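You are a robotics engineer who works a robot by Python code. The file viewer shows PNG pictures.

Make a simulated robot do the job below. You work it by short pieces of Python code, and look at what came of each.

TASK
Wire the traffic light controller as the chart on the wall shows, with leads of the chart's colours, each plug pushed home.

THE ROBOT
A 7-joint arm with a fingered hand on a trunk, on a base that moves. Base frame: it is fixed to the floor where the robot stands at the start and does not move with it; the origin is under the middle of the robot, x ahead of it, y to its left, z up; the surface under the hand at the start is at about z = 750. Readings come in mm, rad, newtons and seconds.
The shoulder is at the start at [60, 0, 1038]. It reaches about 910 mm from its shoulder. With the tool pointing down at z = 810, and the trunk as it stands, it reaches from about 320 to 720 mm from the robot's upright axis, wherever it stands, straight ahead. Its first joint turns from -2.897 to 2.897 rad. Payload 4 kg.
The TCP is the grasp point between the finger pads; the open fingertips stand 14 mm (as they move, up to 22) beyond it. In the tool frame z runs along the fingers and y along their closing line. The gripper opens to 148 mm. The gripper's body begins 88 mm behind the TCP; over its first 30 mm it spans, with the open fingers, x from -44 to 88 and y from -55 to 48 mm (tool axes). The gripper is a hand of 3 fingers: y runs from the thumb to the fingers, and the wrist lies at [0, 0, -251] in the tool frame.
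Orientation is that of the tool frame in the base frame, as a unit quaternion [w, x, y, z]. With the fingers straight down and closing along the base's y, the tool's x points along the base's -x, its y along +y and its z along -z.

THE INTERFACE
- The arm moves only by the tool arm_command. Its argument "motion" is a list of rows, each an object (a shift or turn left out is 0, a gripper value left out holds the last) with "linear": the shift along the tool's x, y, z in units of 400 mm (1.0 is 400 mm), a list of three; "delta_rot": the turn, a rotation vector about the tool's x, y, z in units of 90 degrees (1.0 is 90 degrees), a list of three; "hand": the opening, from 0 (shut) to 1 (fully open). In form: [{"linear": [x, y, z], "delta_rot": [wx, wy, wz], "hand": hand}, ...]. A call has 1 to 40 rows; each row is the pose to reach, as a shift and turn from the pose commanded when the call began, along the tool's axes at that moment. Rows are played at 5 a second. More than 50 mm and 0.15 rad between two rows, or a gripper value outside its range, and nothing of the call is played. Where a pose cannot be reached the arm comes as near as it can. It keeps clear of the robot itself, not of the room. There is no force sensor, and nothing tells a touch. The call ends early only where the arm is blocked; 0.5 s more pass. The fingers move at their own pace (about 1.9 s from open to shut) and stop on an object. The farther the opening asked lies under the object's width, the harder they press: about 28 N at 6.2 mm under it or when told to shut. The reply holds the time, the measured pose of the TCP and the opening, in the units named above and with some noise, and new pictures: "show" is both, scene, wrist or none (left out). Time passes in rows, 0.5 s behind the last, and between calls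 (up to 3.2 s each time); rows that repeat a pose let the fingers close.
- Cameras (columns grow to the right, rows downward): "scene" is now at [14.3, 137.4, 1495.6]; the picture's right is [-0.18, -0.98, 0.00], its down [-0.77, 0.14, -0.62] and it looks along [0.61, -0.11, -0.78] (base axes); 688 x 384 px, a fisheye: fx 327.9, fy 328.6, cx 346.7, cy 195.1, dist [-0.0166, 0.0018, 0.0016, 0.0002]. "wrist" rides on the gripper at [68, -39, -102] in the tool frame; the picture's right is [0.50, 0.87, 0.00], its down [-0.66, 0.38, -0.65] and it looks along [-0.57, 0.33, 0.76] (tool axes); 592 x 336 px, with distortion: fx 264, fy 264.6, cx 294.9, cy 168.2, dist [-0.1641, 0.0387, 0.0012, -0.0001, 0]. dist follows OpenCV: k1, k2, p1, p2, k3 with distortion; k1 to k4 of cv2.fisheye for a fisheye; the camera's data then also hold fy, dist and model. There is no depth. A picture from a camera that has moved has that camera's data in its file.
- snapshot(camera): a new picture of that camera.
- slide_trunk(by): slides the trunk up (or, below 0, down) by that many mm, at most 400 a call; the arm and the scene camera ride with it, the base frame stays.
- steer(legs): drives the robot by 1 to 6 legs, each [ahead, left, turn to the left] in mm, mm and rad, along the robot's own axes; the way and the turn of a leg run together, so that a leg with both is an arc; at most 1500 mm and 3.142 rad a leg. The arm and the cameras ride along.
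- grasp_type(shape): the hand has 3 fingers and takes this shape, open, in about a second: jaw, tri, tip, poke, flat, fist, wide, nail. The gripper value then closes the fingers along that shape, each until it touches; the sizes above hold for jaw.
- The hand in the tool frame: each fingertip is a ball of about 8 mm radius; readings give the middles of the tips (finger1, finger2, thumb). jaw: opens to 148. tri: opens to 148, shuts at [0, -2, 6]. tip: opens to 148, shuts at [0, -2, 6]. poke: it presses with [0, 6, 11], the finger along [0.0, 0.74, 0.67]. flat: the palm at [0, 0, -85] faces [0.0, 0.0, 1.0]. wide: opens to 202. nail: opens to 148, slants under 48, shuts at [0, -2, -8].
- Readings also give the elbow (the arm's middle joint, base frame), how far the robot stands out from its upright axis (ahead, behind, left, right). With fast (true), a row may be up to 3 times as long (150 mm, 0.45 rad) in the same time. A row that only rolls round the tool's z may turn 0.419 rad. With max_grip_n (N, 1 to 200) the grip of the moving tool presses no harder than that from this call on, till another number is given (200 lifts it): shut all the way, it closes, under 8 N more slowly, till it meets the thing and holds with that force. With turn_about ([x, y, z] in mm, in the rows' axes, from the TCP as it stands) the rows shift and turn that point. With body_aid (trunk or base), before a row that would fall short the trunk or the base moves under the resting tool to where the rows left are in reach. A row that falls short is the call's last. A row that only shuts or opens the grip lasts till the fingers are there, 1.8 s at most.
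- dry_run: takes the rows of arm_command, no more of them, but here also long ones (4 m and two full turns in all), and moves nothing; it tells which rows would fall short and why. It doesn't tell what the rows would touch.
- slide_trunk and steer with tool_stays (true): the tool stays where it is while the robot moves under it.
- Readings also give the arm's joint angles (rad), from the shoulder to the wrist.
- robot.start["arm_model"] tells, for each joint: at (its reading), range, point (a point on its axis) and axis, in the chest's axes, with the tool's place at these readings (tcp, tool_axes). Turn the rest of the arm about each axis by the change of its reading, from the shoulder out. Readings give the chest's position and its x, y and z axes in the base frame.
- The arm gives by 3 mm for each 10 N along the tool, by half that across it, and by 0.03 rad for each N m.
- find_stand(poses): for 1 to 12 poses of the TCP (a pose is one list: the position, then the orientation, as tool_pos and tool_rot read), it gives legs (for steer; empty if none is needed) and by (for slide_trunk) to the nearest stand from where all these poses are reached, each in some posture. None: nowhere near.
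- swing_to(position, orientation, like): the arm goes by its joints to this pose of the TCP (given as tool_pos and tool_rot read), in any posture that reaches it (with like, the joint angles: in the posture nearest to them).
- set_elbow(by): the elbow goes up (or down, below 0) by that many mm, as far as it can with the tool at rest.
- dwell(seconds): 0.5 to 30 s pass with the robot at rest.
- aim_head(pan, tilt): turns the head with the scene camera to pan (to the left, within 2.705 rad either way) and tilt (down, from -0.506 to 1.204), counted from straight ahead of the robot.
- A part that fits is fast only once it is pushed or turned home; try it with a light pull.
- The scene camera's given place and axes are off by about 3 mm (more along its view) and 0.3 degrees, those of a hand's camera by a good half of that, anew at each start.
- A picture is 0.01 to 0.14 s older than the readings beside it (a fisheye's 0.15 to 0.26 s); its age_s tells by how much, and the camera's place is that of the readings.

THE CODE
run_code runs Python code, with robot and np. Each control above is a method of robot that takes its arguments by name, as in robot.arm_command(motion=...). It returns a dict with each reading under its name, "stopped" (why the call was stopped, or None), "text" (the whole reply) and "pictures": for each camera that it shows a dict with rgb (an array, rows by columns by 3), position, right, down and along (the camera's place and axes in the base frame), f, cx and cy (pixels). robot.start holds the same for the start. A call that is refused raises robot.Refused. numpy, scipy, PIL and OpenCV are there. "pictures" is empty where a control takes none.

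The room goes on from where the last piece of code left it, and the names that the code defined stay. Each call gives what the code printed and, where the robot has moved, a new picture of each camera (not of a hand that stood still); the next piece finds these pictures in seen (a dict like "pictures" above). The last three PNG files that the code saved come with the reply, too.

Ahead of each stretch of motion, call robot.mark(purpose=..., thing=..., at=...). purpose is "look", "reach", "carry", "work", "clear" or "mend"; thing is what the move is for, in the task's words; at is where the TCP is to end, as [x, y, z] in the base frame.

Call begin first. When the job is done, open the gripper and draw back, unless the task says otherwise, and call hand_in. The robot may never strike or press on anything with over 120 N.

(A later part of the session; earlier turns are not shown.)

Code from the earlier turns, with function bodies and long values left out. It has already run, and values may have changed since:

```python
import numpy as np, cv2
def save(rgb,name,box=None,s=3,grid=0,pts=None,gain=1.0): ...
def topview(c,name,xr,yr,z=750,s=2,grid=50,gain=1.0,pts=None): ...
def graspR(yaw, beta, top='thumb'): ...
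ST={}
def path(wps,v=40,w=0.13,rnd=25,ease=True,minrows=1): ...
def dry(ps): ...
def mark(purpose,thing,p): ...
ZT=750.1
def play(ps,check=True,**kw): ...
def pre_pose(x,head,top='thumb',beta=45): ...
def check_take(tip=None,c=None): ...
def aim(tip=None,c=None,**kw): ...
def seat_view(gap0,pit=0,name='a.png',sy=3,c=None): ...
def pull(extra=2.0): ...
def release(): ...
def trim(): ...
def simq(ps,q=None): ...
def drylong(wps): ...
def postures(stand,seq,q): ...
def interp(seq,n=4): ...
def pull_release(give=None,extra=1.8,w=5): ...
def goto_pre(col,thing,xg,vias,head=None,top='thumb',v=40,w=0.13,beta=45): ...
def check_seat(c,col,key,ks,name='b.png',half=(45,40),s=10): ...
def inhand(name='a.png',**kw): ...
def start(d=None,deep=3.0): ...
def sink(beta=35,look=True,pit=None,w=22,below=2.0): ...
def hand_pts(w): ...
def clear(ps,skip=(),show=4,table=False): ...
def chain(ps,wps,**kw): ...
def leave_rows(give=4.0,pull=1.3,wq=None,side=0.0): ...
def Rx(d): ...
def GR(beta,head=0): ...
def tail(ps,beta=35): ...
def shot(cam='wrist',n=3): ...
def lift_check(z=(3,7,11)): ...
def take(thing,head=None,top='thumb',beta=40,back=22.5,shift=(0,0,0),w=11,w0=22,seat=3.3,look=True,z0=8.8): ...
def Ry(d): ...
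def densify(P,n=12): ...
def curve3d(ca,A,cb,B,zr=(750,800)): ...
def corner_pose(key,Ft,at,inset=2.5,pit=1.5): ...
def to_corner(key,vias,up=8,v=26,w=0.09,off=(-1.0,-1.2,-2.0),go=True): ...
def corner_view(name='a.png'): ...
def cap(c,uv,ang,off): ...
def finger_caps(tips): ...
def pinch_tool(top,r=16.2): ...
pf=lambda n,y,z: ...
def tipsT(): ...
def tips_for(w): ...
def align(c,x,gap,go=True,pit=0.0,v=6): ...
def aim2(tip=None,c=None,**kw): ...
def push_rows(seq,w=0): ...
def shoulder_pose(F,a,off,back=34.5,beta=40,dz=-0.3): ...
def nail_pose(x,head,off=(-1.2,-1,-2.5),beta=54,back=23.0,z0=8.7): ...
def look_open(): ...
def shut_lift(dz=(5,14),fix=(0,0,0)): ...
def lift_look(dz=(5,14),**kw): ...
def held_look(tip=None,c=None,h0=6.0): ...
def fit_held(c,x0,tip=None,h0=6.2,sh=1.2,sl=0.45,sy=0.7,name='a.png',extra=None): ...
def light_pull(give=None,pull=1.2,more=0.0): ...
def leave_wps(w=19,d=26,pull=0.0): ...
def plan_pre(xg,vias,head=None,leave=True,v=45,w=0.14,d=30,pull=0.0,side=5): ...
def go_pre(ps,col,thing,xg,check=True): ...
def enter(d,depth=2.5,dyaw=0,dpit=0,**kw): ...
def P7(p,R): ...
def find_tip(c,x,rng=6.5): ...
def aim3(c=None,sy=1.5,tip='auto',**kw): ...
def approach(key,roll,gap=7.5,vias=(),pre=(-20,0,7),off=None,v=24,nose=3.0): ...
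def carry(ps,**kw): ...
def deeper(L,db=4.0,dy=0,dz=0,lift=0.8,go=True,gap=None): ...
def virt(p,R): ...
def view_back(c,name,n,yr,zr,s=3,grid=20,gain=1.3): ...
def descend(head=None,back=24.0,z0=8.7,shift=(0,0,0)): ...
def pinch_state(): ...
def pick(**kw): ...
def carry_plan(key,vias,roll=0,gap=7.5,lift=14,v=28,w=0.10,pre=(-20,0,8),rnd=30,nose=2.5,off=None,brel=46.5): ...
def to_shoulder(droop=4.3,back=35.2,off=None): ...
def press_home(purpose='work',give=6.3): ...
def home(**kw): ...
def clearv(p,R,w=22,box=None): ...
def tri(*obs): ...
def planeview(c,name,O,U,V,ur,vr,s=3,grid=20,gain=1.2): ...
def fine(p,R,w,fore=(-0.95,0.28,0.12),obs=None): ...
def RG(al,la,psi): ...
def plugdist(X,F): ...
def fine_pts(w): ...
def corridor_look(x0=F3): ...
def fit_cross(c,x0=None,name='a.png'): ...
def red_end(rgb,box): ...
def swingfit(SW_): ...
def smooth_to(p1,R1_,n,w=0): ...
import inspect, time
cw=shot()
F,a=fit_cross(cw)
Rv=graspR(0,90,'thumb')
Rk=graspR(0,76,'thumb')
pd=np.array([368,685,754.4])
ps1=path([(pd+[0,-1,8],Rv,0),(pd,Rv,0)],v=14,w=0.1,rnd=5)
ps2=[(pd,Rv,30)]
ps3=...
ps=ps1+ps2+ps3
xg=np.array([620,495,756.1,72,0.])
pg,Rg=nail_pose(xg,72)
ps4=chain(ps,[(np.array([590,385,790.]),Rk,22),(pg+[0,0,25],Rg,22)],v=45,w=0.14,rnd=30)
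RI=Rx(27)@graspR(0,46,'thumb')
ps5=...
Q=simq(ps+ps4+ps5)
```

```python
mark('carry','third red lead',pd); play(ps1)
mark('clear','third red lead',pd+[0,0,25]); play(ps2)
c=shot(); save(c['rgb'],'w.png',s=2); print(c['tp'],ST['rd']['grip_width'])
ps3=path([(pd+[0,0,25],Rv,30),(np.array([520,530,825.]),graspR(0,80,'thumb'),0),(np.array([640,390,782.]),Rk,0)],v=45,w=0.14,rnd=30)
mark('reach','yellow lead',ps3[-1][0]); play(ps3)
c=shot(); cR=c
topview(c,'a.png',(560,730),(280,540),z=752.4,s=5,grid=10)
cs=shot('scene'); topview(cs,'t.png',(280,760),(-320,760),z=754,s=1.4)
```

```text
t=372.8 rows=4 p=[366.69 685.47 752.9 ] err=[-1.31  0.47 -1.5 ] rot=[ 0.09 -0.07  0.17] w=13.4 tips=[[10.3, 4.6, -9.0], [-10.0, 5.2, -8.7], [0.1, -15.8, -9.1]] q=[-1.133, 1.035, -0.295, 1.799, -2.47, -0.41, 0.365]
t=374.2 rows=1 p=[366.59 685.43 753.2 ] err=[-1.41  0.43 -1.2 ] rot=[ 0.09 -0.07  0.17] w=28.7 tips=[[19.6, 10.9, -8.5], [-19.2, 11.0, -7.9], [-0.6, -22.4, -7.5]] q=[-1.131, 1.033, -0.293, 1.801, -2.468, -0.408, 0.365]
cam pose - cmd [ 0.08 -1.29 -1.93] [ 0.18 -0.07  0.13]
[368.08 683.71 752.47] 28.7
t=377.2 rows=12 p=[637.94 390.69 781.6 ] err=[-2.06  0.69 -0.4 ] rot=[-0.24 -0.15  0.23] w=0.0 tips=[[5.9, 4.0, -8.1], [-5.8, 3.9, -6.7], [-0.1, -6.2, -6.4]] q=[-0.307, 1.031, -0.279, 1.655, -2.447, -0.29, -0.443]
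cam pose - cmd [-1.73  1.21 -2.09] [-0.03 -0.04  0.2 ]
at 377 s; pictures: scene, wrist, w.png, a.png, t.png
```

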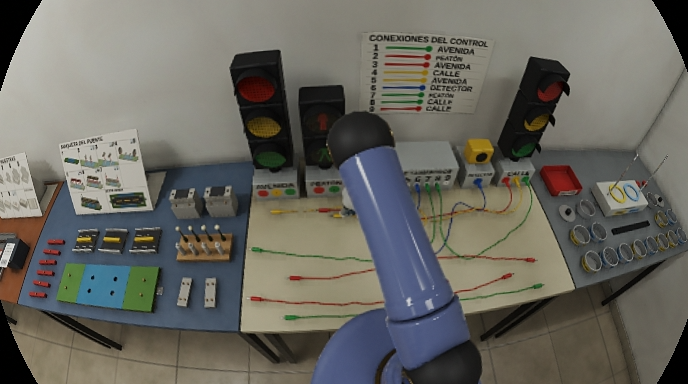

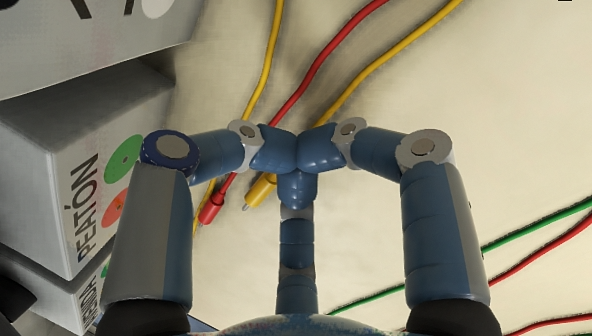

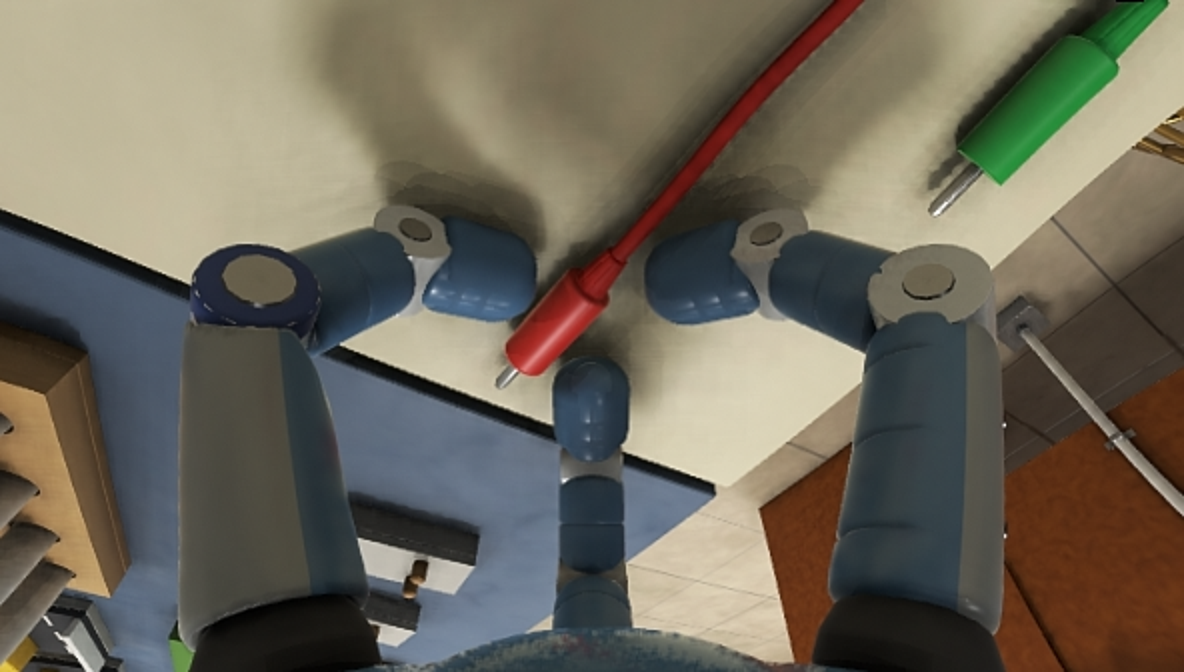

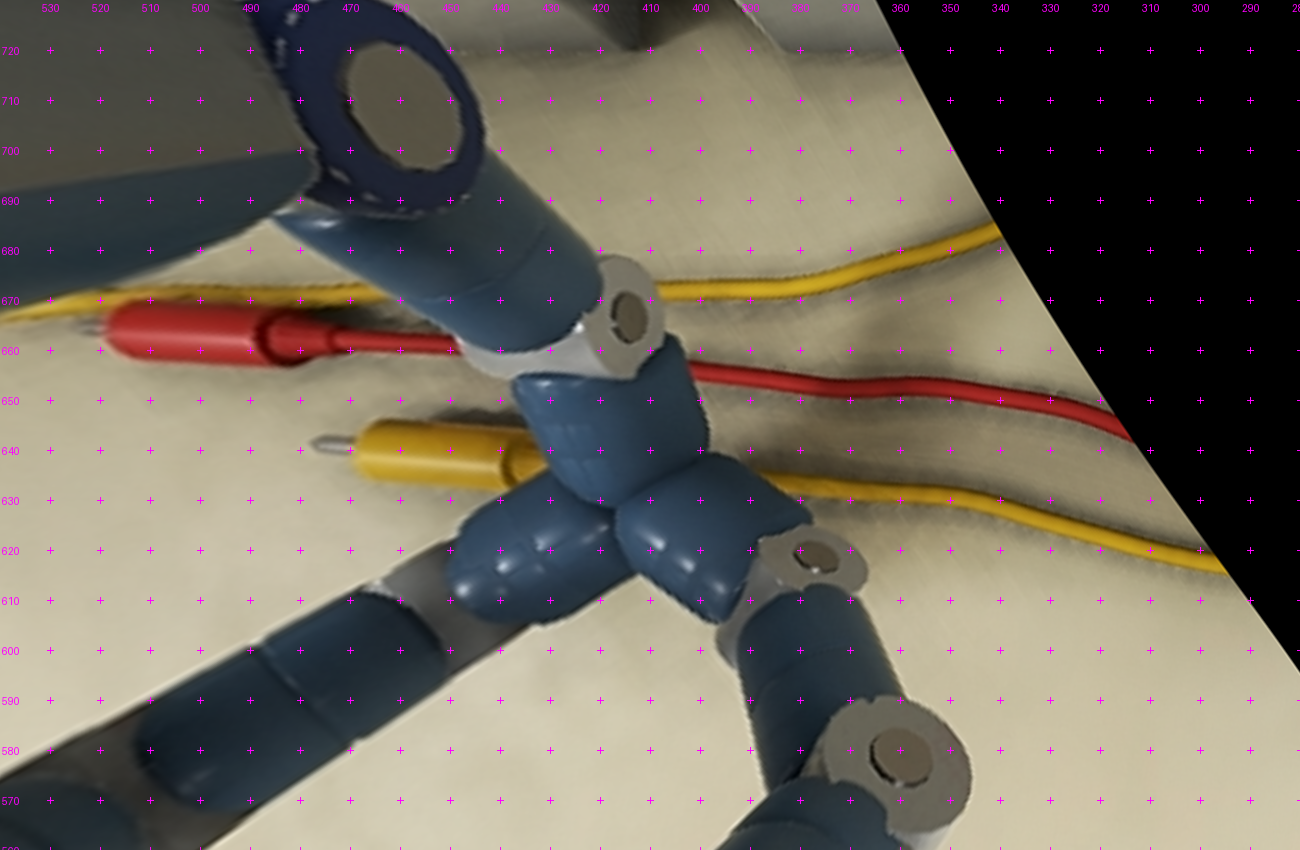

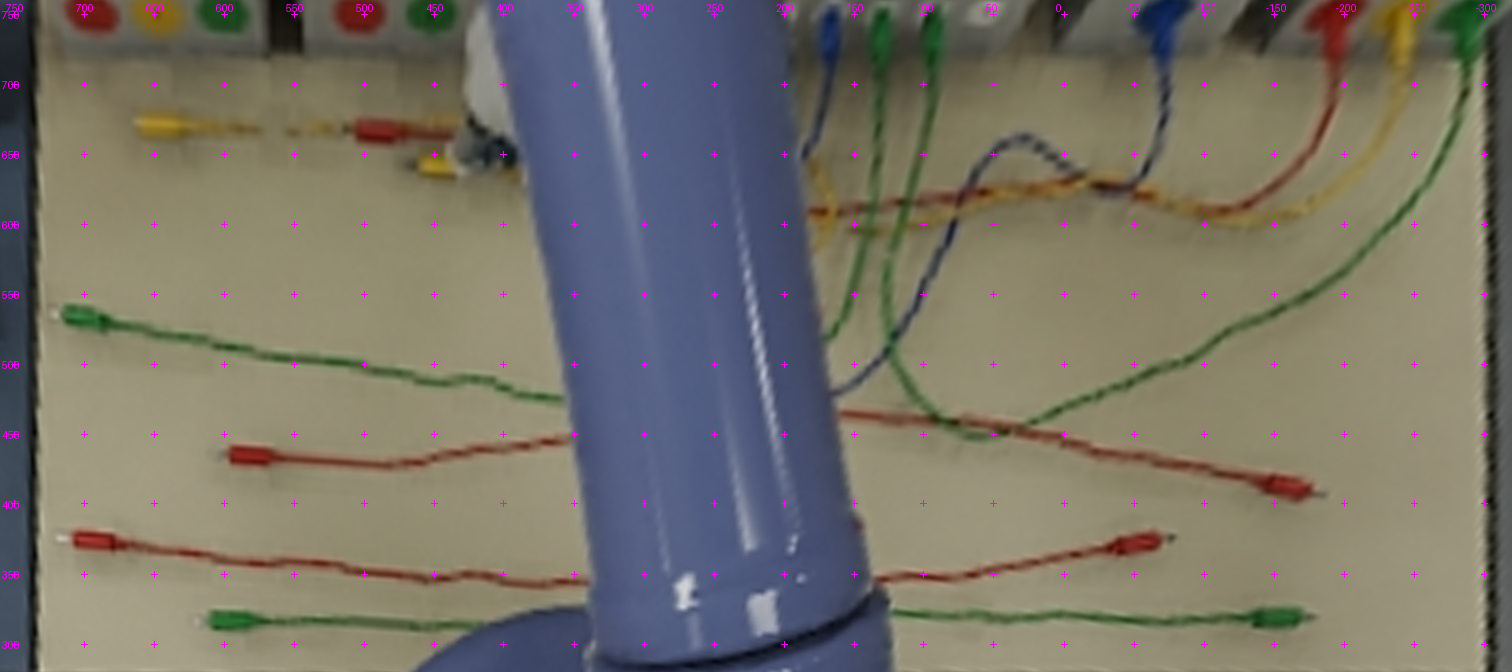

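```python
def rake_pose(n,y,R,off,w=17,h=1.0):
    t=tips_for(w); M=0.5*(t[0]+t[1]); M[2]=-8.3
    return np.array([n,y,ZT+8+h])-R@M-off
off=0.5*(cR['tp']+cR['rp'])-cR['cp']; off[:2]=(cR['tp']-cR['cp'])[:2]; print(off)
pa=rake_pose(644,385,Rk,off); pb=rake_pose(545,383,Rk,off); print(pa,pb)
ps=path([(pa+[0,0,12],Rk,17),(pa,Rk,17)],v=11,w=0.1,rnd=5); clear(ps,table=True)
mark('reach','yellow lead',pa); play(ps)
c=shot(); topview(c,'a.png',(590,720),(310,510),z=752,s=6,grid=10,pts=[c['tp']+c['tR']@t for t in c['tips']])
print([ (c['tp']+c['tR']@t).round(1) for t in c['tips']])
```

```text
[-1.73  1.21 -1.25]
[655.74 383.79 754.29] [556.74 381.79 754.29]
clear: [(2.8, 'table', 'f1.0', 5), (9.8, 'CTL', 'th.2', 4), (23.1, 'PEA', 'th.2', 5), (48.2, 'hPEA', 'th.2', 1)]
t=378.7 rows=6 p=[655.82 384.03 754.1 ] err=[ 0.08  0.24 -0.19] rot=[-0.29 -0.24  0.06] w=15.9 tips=[[13.7, 7.5, -7.8], [-14.0, 7.9, -7.3], [0.4, -15.7, -8.6]] q=[-0.279, 1.124, -0.272, 1.553, -2.436, -0.298, -0.452]
cam pose - cmd [-0.97  0.06 -1.72] [-0.05 -0.1   0.14]
[array([645.6, 370.1, 758.3]), array([645.3, 397.8, 757.7]), array([667.9, 383.5, 764.7])]
at 379 s; pictures: scene, wrist, a.png
```

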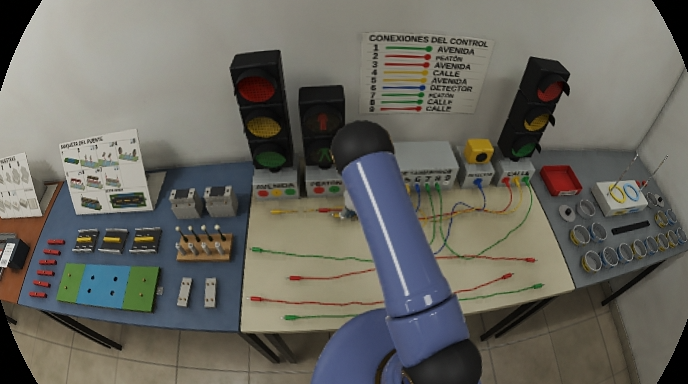

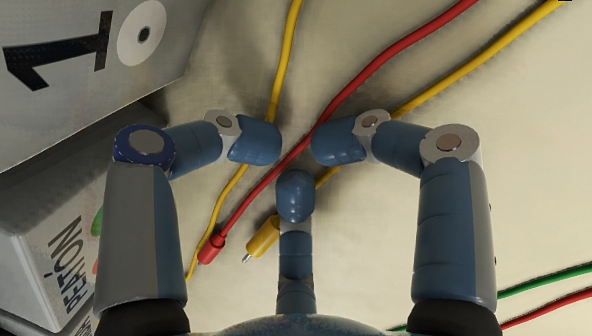

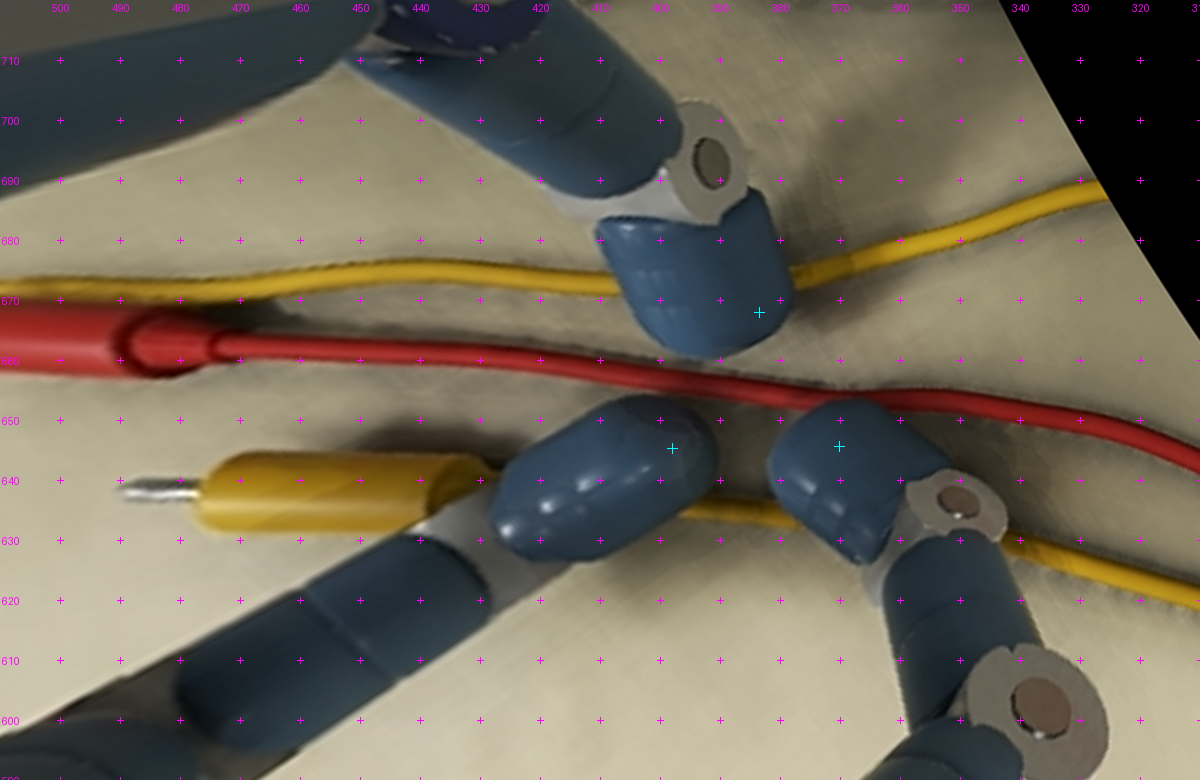

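```python
pb=ST['p']+[-99,-2,0.2]
ps=path([(pb,Rk,17)],v=18,w=0.1); mark('work','yellow lead',pb); play(ps)
c=shot(); topview(c,'a.png',(470,720),(280,560),z=752,s=4,grid=10,pts=[c['tp']+c['tR']@t for t in c['tips']])
print([ (c['tp']+c['tR']@t).round(1) for t in c['tips']])
```

```text
t=380.8 rows=8 p=[555.84 382.23 753.5 ] err=[-0.9   0.44 -0.99] rot=[-0.21 -0.31  0.23] w=16.5 tips=[[13.7, 7.5, -7.8], [-14.3, 9.0, -8.3], [0.0, -17.2, -8.4]] q=[-0.112, 0.97, -0.007, 1.957, -2.409, 0.042, -0.611]
cam pose - cmd [ 0.21  0.16 -0.81] [-0.18 -0.28  0.17]
[array([547.8, 368.2, 759.4]), array([546.1, 396.2, 759.5]), array([571.6, 382. , 766.1])]
at 381 s; pictures: scene, wrist, a.png
```

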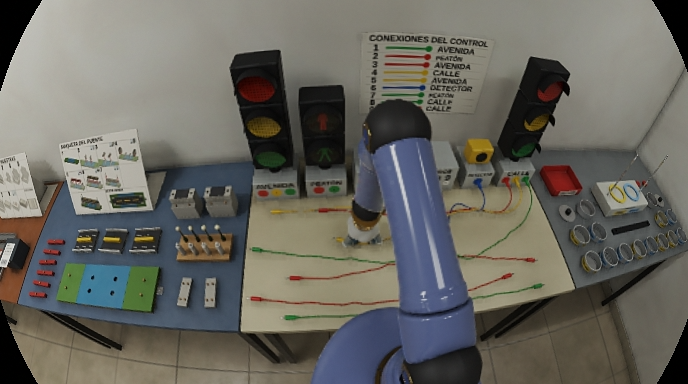

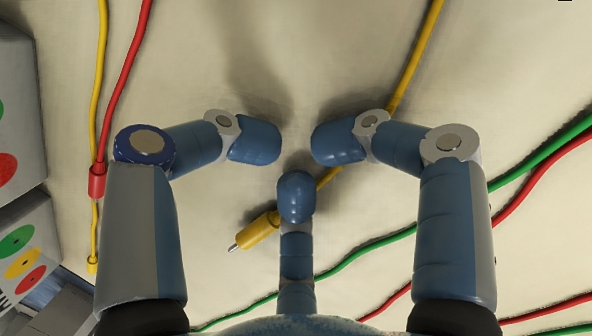

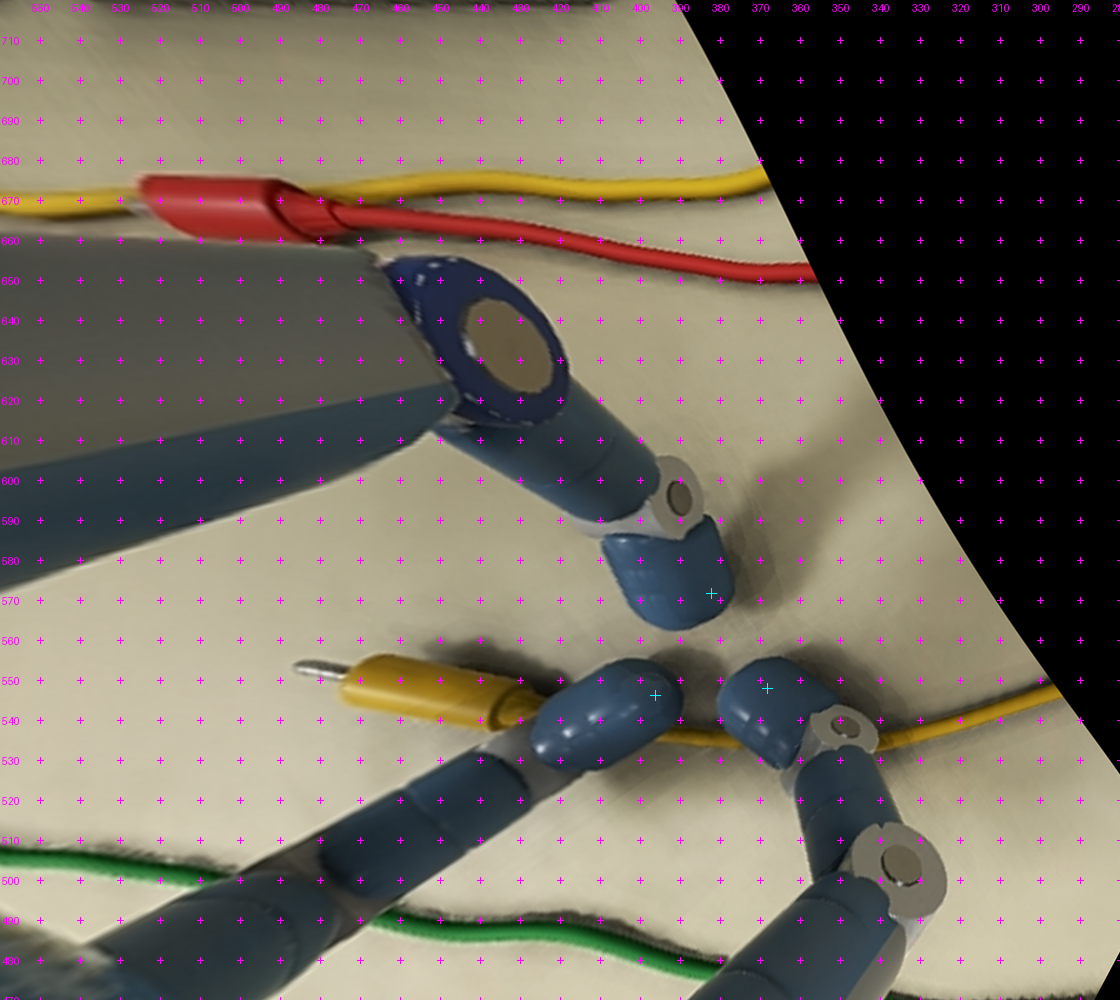

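```python
Rk2=graspR(0,65,'thumb'); off=np.array([-0.8,0.1,-1.0])
pa=rake_pose(663.5,384,Rk2,off,w=10); print(pa)
p0=ST['p'].copy()
ps=path([(p0+[5,0,14],Rk,17),(pa+[-12,0,20],Rk2,10),(pa+[0,0,9],Rk2,10),(pa,Rk2,10)],v=24,w=0.1,rnd=10); clear(ps,table=True); dry(ps); print(simq(ps))
```

```text
[673.7  383.9  755.32]
clear: [(2.4, 'table', 'f1.0', 7), (6.0, 'CTL', 'th.2', 7), (20.8, 'PEA', 'th.2', 7), (47.1, 'hPEA', 'th.2', 6)]
8 rows; every row is in reach
fingertips at the last pose, as now bent (base frame): [[749.0, 120.0, 759.0], [758.0, 146.0, 758.0], [775.0, 125.0, 770.0]]
[[-0.13  0.96 -0.03  1.95 -2.3   0.01 -0.7   0.  ]
 [-0.15  0.94 -0.06  1.93 -2.21 -0.01 -0.79  0.  ]
 [-0.13  0.96 -0.04  1.88 -2.14  0.01 -0.87  0.  ]
 [-0.11  0.98 -0.01  1.83 -2.08  0.04 -0.94  0.  ]
 [-0.07  1.    0.03  1.78 -2.05  0.07 -1.01  0.  ]
 [-0.05  1.04  0.06  1.71 -2.01  0.1  -1.06  0.  ]
 [-0.06  1.08  0.04  1.65 -1.96  0.08 -1.11  0.  ]
 [-0.04  1.1   0.07  1.64 -1.94  0.1  -1.14  0.  ]]
at 381 s; pictures: scene, wrist
```

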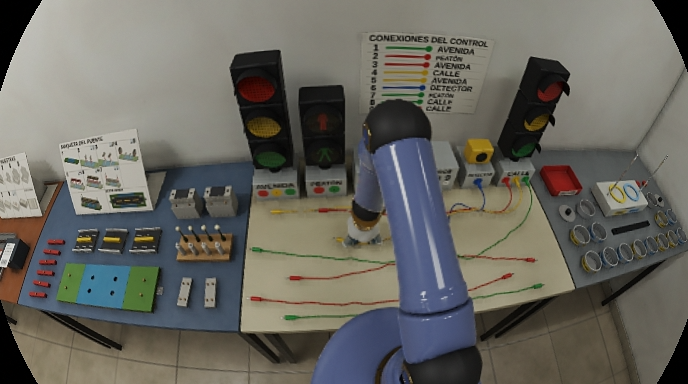

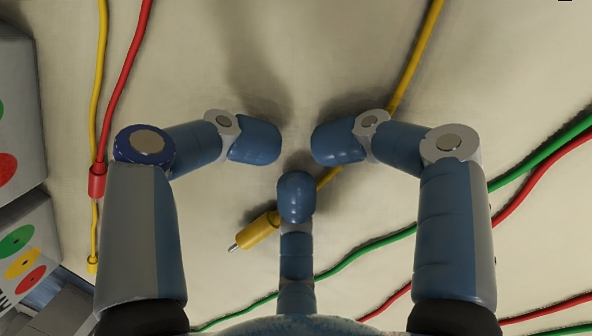

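```python
ps=path([(p0+[5,0,14],Rk,17),(pa+[-10,0,18],Rk2,10),(pa+[-0.5,0,7],Rk2,10)],v=24,w=0.1,rnd=10)+[(pa+[0,0,2.5],Rk2,10),(pa,Rk2,10)]
mark('reach','red lead',pa); play(ps)
c=shot(); topview(c,'a.png',(600,730),(310,530),z=752,s=6,grid=10,pts=[c['tp']+c['tR']@t for t in c['tips']])
print([ (c['tp']+c['tR']@t).round(1) for t in c['tips']])
```

```text
t=383.1 rows=10 p=[673.11 385.68 754.5 ] err=[-0.59  1.78 -0.82] rot=[-0.18  0.01  0.23] w=10.9 tips=[[10.9, 5.9, -7.8], [-11.1, 6.4, -8.4], [0.2, -13.3, -7.2]] q=[-0.11, 1.096, -0.023, 1.646, -2.377, 0.047, -0.651]
cam pose - cmd [-0.8   1.31 -0.72] [-0.09  0.08  0.24]
[array([664.3, 374.3, 759.2]), array([663.5, 396.3, 759.5]), array([681.9, 385.1, 766.7])]
at 383 s; pictures: scene, wrist, a.png
```

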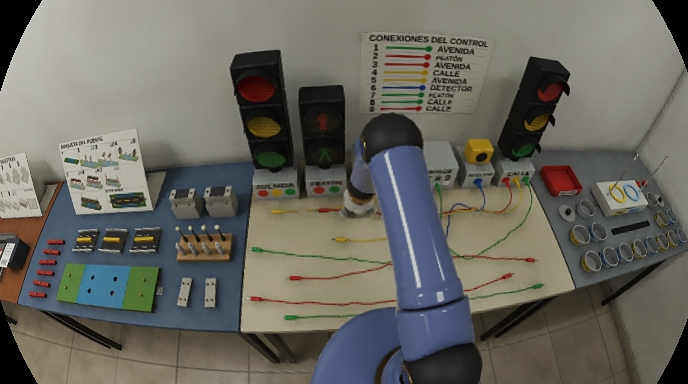

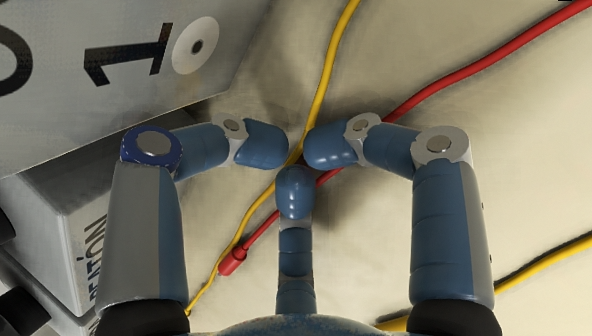

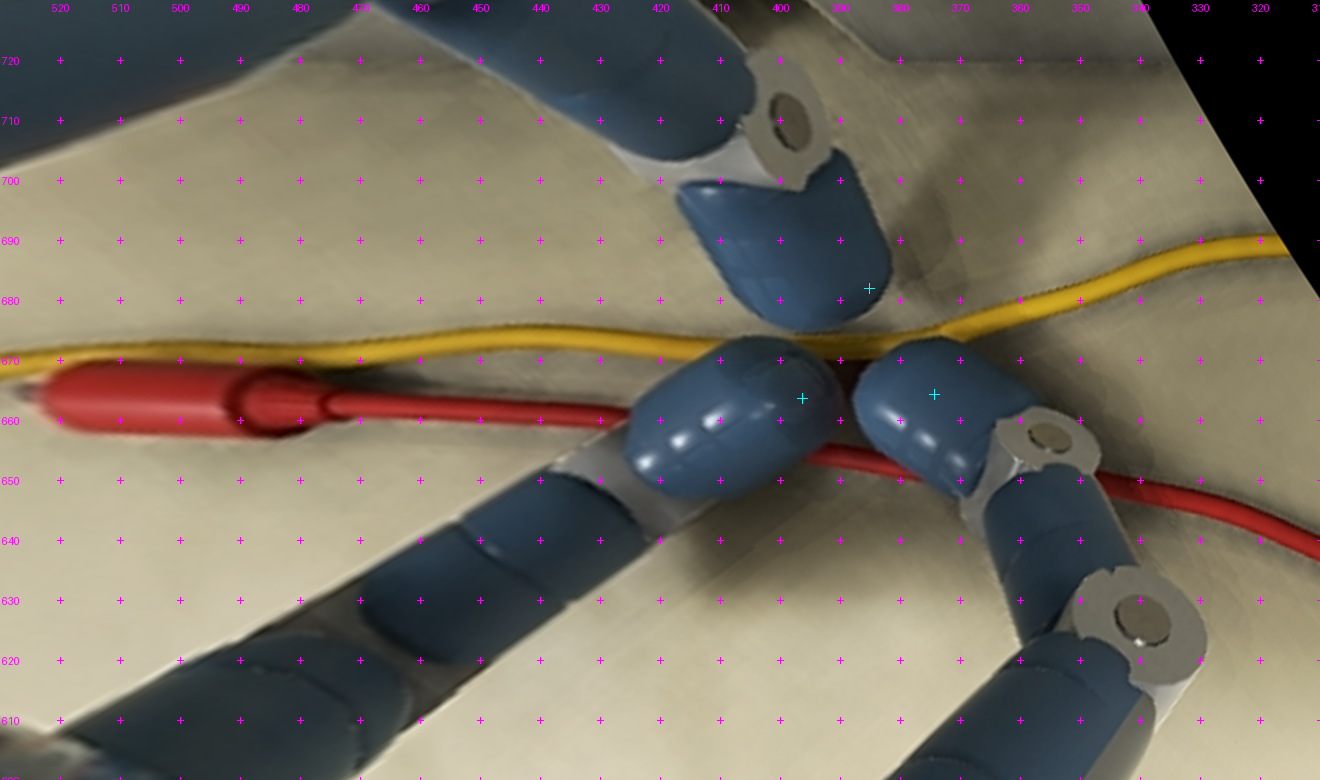

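```python
pb=ST['p']+[-66,10,-0.3]
ps=path([(pb,Rk2,10)],v=16,w=0.1); mark('work','red lead',pb); play(ps)
c=shot(); topview(c,'a.png',(500,720),(300,580),z=754,s=4,grid=10,pts=[c['tp']+c['tR']@t for t in c['tips']])
print([ (c['tp']+c['tR']@t).round(1) for t in c['tips']])
```

```text
t=384.9 rows=7 p=[608.04 394.96 756.  ] err=[0.35 1.06 0.98] rot=[-0.18  0.01  0.23] w=9.9 tips=[[10.9, 5.9, -7.8], [-11.7, 7.4, -7.9], [0.2, -13.3, -7.2]] q=[-0.003, 1.025, 0.152, 1.908, -2.512, 0.276, -0.579]
cam pose - cmd [-0.36  1.08  0.42] [-0.06  0.02  0.27]
[array([598.7, 384. , 760. ]), array([597.2, 406.6, 759.5]), array([616.3, 394.8, 767.6])]
at 385 s; pictures: scene, wrist, a.png
```

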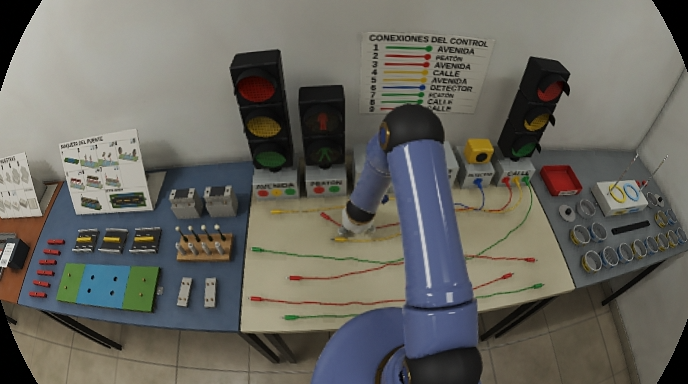

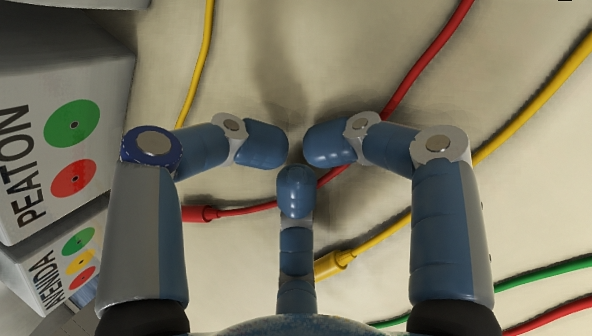

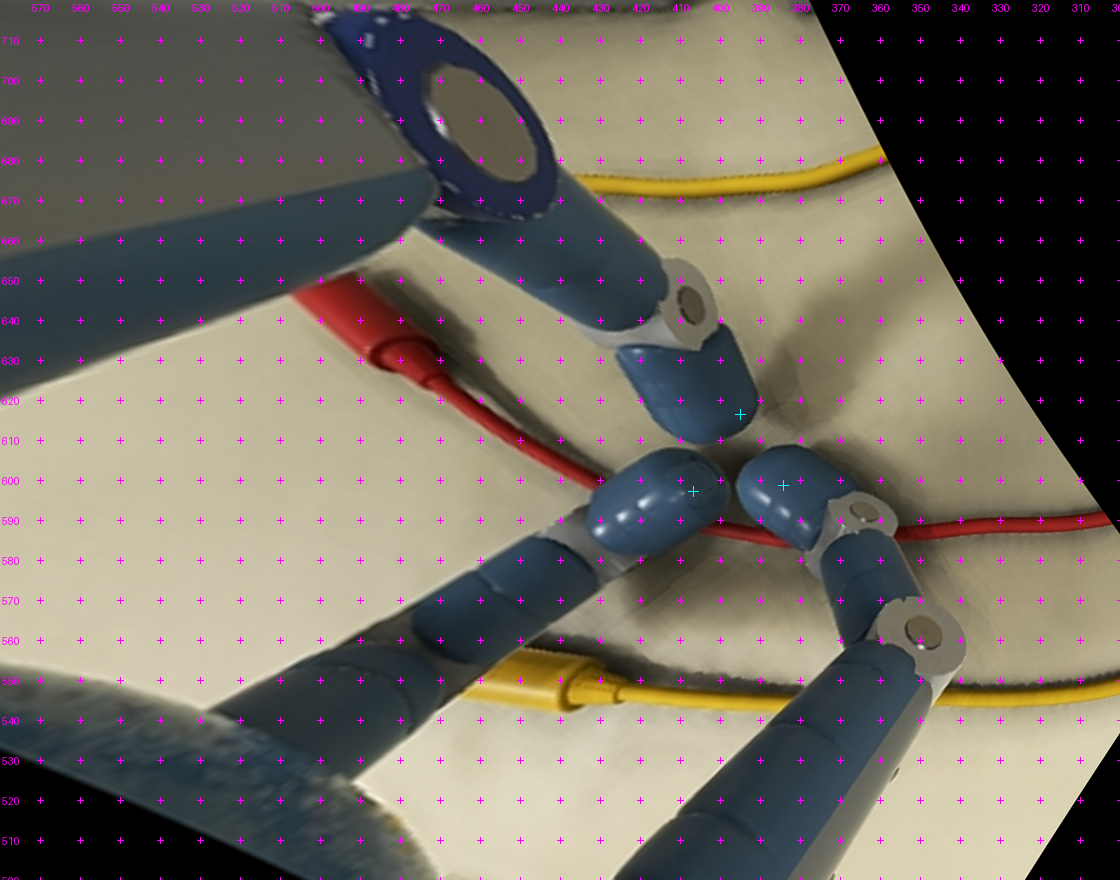

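```python
xg=np.array([650,501,756.1,50,0.]); p0=ST['p'].copy()
ps=plan_pre(xg,[(p0+[4,0,16],Rk2,0),(p0+[8,35,34],25,60)],leave=False,v=30,w=0.14); print(simq(ps)); print(ST['rd']['joint angles'])
```

```text
clear: [(8.0, 'table', 'f1.0', 0), (39.5, 'hPEA', 'cam', 8), (43.2, 'CTL', 'cam', 8), (56.4, 'PEA', 'th.1', 8)]
9 rows; every row is in reach
fingertips at the last pose, as now bent (base frame): [[763.0, 218.0, 789.0], [751.0, 236.0, 789.0], [771.0, 235.0, 801.0]]
q range [ 0.02  1.    0.18  1.76 -2.62  0.06 -1.77  0.  ] [ 0.44  1.19  0.64  1.95 -2.44  0.31 -0.67  0.  ]
[[ 0.02  1.01  0.18  1.91 -2.44  0.28 -0.67  0.  ]
 [ 0.09  1.    0.25  1.93 -2.45  0.3  -0.77  0.  ]
 [ 0.18  1.    0.35  1.94 -2.51  0.31 -0.89  0.  ]
 [ 0.27  1.02  0.44  1.95 -2.57  0.31 -1.03  0.  ]
 [ 0.35  1.06  0.52  1.93 -2.61  0.28 -1.18  0.  ]
 [ 0.41  1.11  0.58  1.89 -2.62  0.23 -1.34  0.  ]
 [ 0.43  1.15  0.62  1.83 -2.61  0.15 -1.52  0.  ]
 [ 0.44  1.18  0.64  1.78 -2.56  0.08 -1.67  0.  ]
 [ 0.44  1.19  0.64  1.76 -2.5   0.06 -1.77  0.  ]]
[-0.003, 1.025, 0.152, 1.908, -2.512, 0.276, -0.579]
at 385 s; pictures: scene, wrist
```

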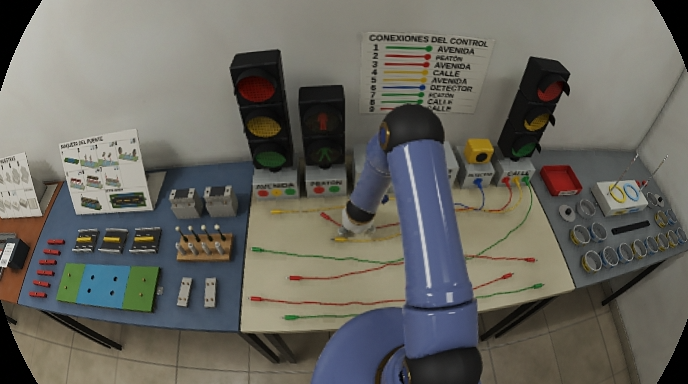

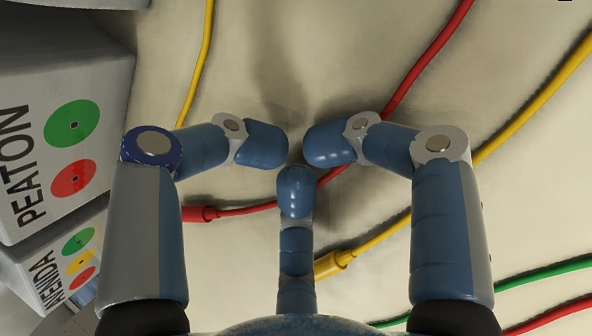

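```python
x=go_pre(ps,'red','red lead',xg); print(x)
```

```text
t=387.2 rows=9 p=[639.35 482.47 787.1 ] err=[-0.73  1.5   0.29] rot=[-0.01 -0.4   0.03] w=22.8 tips=[[16.0, 10.7, -8.3], [-16.4, 8.9, -8.3], [0.4, -19.3, -7.6]] q=[0.422, 1.19, 0.621, 1.765, -2.88, 0.059, -1.379]
cam pose - cmd [-2.45  0.17 -0.23] [-0.06 -0.26  0.08]
plug [645.22 497.08 755.86  53.73  -0.03   0.07] sd [0.13 0.26 0.4  0.52 0.69 0.11] n [32, 13, 0, 18] rms 0.45
({'position': array([670.81, 415.48, 893.85]), 'right': array([-0.06, -0.86, -0.51]), 'down': array([-0.95, -0.11,  0.3 ]), 'along': array([-0.31,  0.5 , -0.81]), 'f': 264.0, 'cx': 294.9, 'cy': 168.2, 'fy': 264.6, 'dist': array([-0.16,  0.04,  0.  , -0.  ,  0.  ]), 'model': 'radial', 'age_s': 0.04, 'rgb': array([[[155.  , 157.  , 153.  ],
        [155.67, 157.  , 153.  ],
        [155.33, 157.67, 152.67],
        ...,
        [142.67, 134.33, 106.33],
        [142.33, 134.  , 106.  ],
        [142.  , 133.  , 105.33]],

       [[156.67, 158.33, 153.67],
        [155.67, 157.33, 153.33],
        [155.33, 157.  , 152.33],
        ...,
        [144.33, 136.33, 107.33],
        [143.67, 135.67, 106.67],
        [143.33, 135.33, 106.33]],

       [[158.67, 160.67, 156.  ],
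        [157.67, 159.33, 155.  ],
        [158.33, 159.67, 155.  ],
        ...,
        [147.67, 140.33, 110.67],
        [147.33, 139.33, 110.33],
        [146.67, 138.67, 109.33]],

       ...,

       [[188.33, 184.33, 174.  ],
        [187.67, 184.33, 173.33],
        [187.  , 184.  , 173.  ],
        ...,
        [ 43.33,  36.  ,  19.  ],
        [ 40.33,  34.67,  20.67],
        [ 43.  ,  38.  ,  25.67]],

       [[187.67, 183.67, 173.33],
        [187.  , 183.33, 172.33],
        [186.67, 183.67, 172.67],
        ...,
        [ 62.  ,  49.33,  19.  ],
        [ 51.33,  41.67,  16.67],
        [ 46.33,  38.33,  17.67]],

       [[187.67, 184.33, 173.33],
        [186.  , 183.  , 171.67],
        [187.  , 183.67, 172.33],
        ...,
        [ 75.  ,  57.33,  13.33],
        [ 70.67,  55.33,  16.67],
        [ 66.  ,  53.  ,  18.  ]]], shape=(336, 592, 3), dtype=float32), 'rp': array([639.35, 482.47, 787.1 ]), 'rR': array([[ 0.77, -0.52,  0.38],
       [-0.64, -0.62,  0.45],
       [ 0.01, -0.59, -0.81]]), 'cp': array([640.09, 480.98, 786.81]), 'cR': array([[ 0.77, -0.52,  0.38],
       [-0.64, -0.62,  0.45],
       [ 0.  , -0.59, -0.81]]), 'tips': array([[ 16. ,  10.7,  -8.3],
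       [-16.4,   8.9,  -8.3],
       [  0.4, -19.3,  -7.6]]), 'tp': array([637.63, 481.15, 786.57]), 'tR': array([[ 0.77, -0.52,  0.38],
       [-0.64, -0.62,  0.45],
       [ 0.  , -0.59, -0.81]])}, array([645.22, 497.08, 755.86,  53.73,  -0.03,   0.07]))
at 387 s; pictures: scene, wrist, a.png
```

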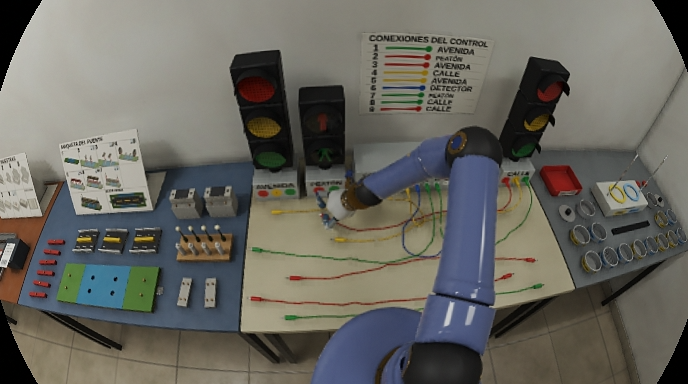

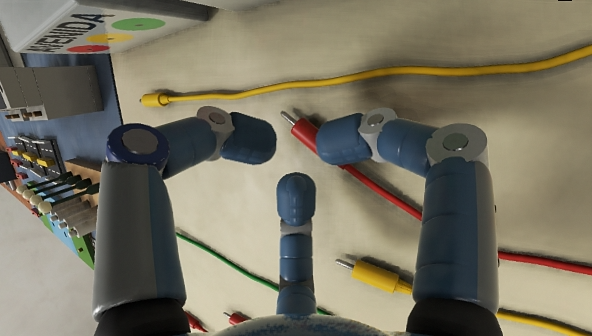

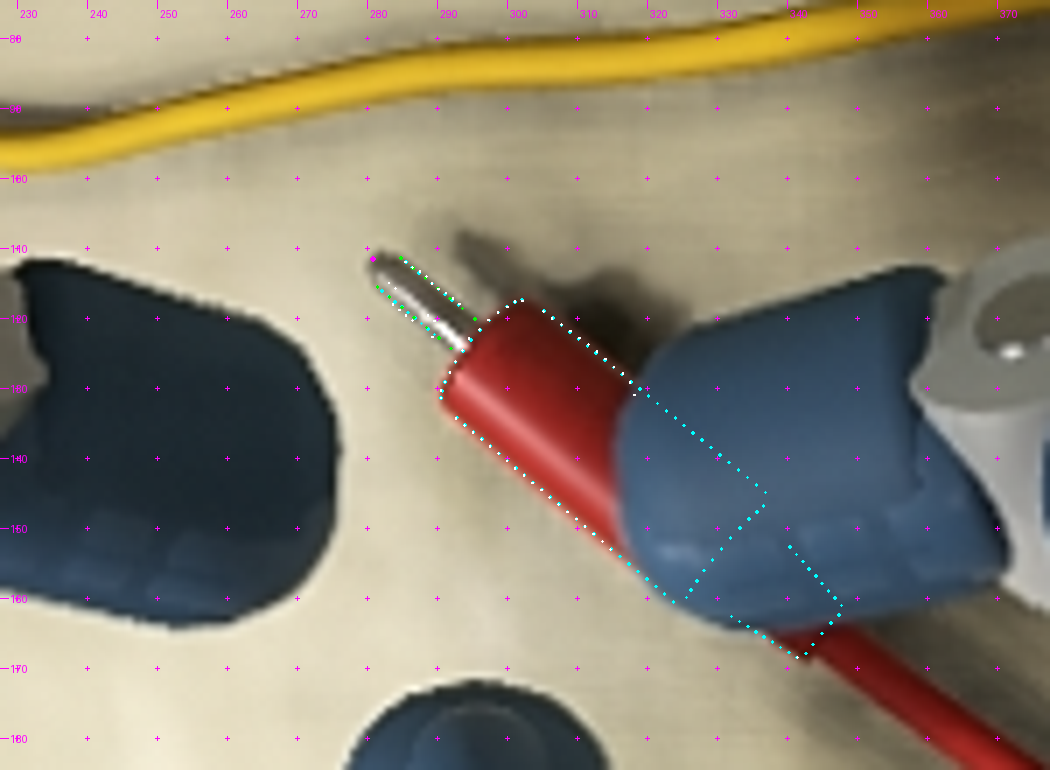

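```python
import types
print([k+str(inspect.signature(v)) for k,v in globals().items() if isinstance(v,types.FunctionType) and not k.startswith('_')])
print(ST['rd']['text'])
```

```text
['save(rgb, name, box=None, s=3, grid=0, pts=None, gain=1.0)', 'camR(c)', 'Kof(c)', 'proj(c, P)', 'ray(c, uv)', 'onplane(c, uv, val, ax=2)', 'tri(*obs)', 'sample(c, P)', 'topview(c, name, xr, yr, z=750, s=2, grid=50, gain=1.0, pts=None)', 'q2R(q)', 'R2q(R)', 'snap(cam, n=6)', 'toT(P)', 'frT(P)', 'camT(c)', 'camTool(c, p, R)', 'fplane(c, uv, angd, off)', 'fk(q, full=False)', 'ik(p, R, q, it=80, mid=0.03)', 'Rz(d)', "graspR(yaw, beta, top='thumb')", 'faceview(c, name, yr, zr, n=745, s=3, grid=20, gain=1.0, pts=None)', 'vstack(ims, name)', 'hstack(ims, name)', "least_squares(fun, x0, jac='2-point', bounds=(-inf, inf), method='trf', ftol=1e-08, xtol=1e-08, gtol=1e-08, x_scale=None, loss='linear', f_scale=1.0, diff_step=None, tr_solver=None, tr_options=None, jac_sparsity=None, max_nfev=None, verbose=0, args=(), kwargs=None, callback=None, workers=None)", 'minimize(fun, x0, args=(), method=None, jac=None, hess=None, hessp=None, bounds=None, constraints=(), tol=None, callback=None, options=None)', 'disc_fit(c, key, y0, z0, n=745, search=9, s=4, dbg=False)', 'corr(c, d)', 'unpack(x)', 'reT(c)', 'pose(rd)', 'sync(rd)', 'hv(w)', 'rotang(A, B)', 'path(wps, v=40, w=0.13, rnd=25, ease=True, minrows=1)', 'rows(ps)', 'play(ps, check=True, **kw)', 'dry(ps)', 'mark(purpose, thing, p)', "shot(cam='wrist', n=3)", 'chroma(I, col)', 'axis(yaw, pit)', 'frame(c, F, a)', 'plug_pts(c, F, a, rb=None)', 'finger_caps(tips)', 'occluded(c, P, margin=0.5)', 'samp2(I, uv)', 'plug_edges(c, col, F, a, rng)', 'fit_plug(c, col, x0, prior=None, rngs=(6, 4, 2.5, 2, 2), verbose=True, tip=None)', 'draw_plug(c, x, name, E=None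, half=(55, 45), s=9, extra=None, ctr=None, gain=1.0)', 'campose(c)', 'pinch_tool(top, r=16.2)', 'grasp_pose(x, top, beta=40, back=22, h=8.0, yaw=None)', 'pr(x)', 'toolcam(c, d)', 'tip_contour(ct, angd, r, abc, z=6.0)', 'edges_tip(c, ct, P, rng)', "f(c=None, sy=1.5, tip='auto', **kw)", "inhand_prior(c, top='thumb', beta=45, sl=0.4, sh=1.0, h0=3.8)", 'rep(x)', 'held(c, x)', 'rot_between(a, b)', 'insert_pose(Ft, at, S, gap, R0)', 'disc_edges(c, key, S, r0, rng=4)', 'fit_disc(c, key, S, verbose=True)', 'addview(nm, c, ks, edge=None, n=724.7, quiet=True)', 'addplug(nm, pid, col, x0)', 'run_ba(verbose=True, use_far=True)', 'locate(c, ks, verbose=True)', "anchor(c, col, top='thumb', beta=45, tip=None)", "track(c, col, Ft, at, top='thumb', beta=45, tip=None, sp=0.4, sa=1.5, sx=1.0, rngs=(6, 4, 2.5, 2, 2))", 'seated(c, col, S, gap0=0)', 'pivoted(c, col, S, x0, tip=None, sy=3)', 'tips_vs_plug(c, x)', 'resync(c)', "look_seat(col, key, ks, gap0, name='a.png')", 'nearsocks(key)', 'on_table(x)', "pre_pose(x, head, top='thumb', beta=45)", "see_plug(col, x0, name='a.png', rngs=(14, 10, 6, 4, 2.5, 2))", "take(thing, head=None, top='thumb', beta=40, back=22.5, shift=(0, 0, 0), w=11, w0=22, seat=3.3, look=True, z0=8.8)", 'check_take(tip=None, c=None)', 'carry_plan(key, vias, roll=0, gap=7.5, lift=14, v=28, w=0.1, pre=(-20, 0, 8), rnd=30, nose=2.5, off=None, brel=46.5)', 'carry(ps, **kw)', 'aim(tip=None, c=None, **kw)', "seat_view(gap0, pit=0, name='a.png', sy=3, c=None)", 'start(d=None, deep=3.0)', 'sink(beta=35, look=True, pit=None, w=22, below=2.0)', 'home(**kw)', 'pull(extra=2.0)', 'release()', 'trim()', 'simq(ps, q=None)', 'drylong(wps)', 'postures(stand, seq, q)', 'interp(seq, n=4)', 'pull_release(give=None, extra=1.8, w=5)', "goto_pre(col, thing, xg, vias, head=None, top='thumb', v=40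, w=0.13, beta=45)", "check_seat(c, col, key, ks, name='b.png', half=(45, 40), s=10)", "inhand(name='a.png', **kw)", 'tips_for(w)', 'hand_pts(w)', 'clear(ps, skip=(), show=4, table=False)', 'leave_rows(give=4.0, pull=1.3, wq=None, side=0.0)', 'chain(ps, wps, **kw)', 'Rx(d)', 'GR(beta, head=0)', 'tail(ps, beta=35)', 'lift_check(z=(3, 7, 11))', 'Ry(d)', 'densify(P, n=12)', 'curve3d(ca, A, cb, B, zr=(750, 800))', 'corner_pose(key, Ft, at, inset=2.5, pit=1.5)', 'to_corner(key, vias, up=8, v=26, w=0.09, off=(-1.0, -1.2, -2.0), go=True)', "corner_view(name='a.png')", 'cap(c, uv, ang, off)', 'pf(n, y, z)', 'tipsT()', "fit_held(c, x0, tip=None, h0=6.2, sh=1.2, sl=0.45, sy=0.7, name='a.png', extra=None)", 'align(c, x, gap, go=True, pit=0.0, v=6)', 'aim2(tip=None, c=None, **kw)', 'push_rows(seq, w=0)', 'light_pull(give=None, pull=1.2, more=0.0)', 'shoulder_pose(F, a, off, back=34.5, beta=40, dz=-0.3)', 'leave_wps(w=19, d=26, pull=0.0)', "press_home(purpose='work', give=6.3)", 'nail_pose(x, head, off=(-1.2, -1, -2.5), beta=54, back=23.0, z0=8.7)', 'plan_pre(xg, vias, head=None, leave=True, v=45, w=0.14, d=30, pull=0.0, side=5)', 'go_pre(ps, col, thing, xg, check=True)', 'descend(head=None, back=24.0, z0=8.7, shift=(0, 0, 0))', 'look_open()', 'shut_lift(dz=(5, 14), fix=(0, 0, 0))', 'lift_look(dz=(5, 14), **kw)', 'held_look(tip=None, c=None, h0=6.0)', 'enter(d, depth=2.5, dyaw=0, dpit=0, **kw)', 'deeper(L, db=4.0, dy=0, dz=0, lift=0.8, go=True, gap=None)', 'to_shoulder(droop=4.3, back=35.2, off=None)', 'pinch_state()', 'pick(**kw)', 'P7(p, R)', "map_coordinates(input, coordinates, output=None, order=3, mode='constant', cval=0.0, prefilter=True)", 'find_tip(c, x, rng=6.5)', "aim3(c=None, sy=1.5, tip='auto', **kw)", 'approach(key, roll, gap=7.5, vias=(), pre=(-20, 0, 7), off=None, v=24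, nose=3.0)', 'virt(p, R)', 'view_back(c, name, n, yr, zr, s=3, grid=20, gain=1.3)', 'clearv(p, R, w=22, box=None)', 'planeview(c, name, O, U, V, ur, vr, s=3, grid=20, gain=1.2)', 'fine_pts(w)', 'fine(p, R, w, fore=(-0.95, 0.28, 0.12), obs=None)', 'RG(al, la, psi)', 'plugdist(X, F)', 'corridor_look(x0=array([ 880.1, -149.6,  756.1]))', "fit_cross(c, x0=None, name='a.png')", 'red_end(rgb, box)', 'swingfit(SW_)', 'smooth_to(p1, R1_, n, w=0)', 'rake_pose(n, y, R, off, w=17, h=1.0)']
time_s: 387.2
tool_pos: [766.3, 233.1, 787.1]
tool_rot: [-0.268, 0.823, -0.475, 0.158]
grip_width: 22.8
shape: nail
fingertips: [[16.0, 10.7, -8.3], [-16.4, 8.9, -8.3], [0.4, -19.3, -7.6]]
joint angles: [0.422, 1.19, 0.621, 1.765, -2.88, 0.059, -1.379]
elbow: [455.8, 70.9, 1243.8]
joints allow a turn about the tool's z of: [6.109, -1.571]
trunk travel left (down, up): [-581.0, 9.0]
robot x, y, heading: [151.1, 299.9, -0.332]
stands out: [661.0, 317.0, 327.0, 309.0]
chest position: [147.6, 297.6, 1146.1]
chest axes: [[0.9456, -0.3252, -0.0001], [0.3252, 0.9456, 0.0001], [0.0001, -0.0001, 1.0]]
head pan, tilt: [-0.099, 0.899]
at 387 s; pictures: none, as the robot has not moved
```

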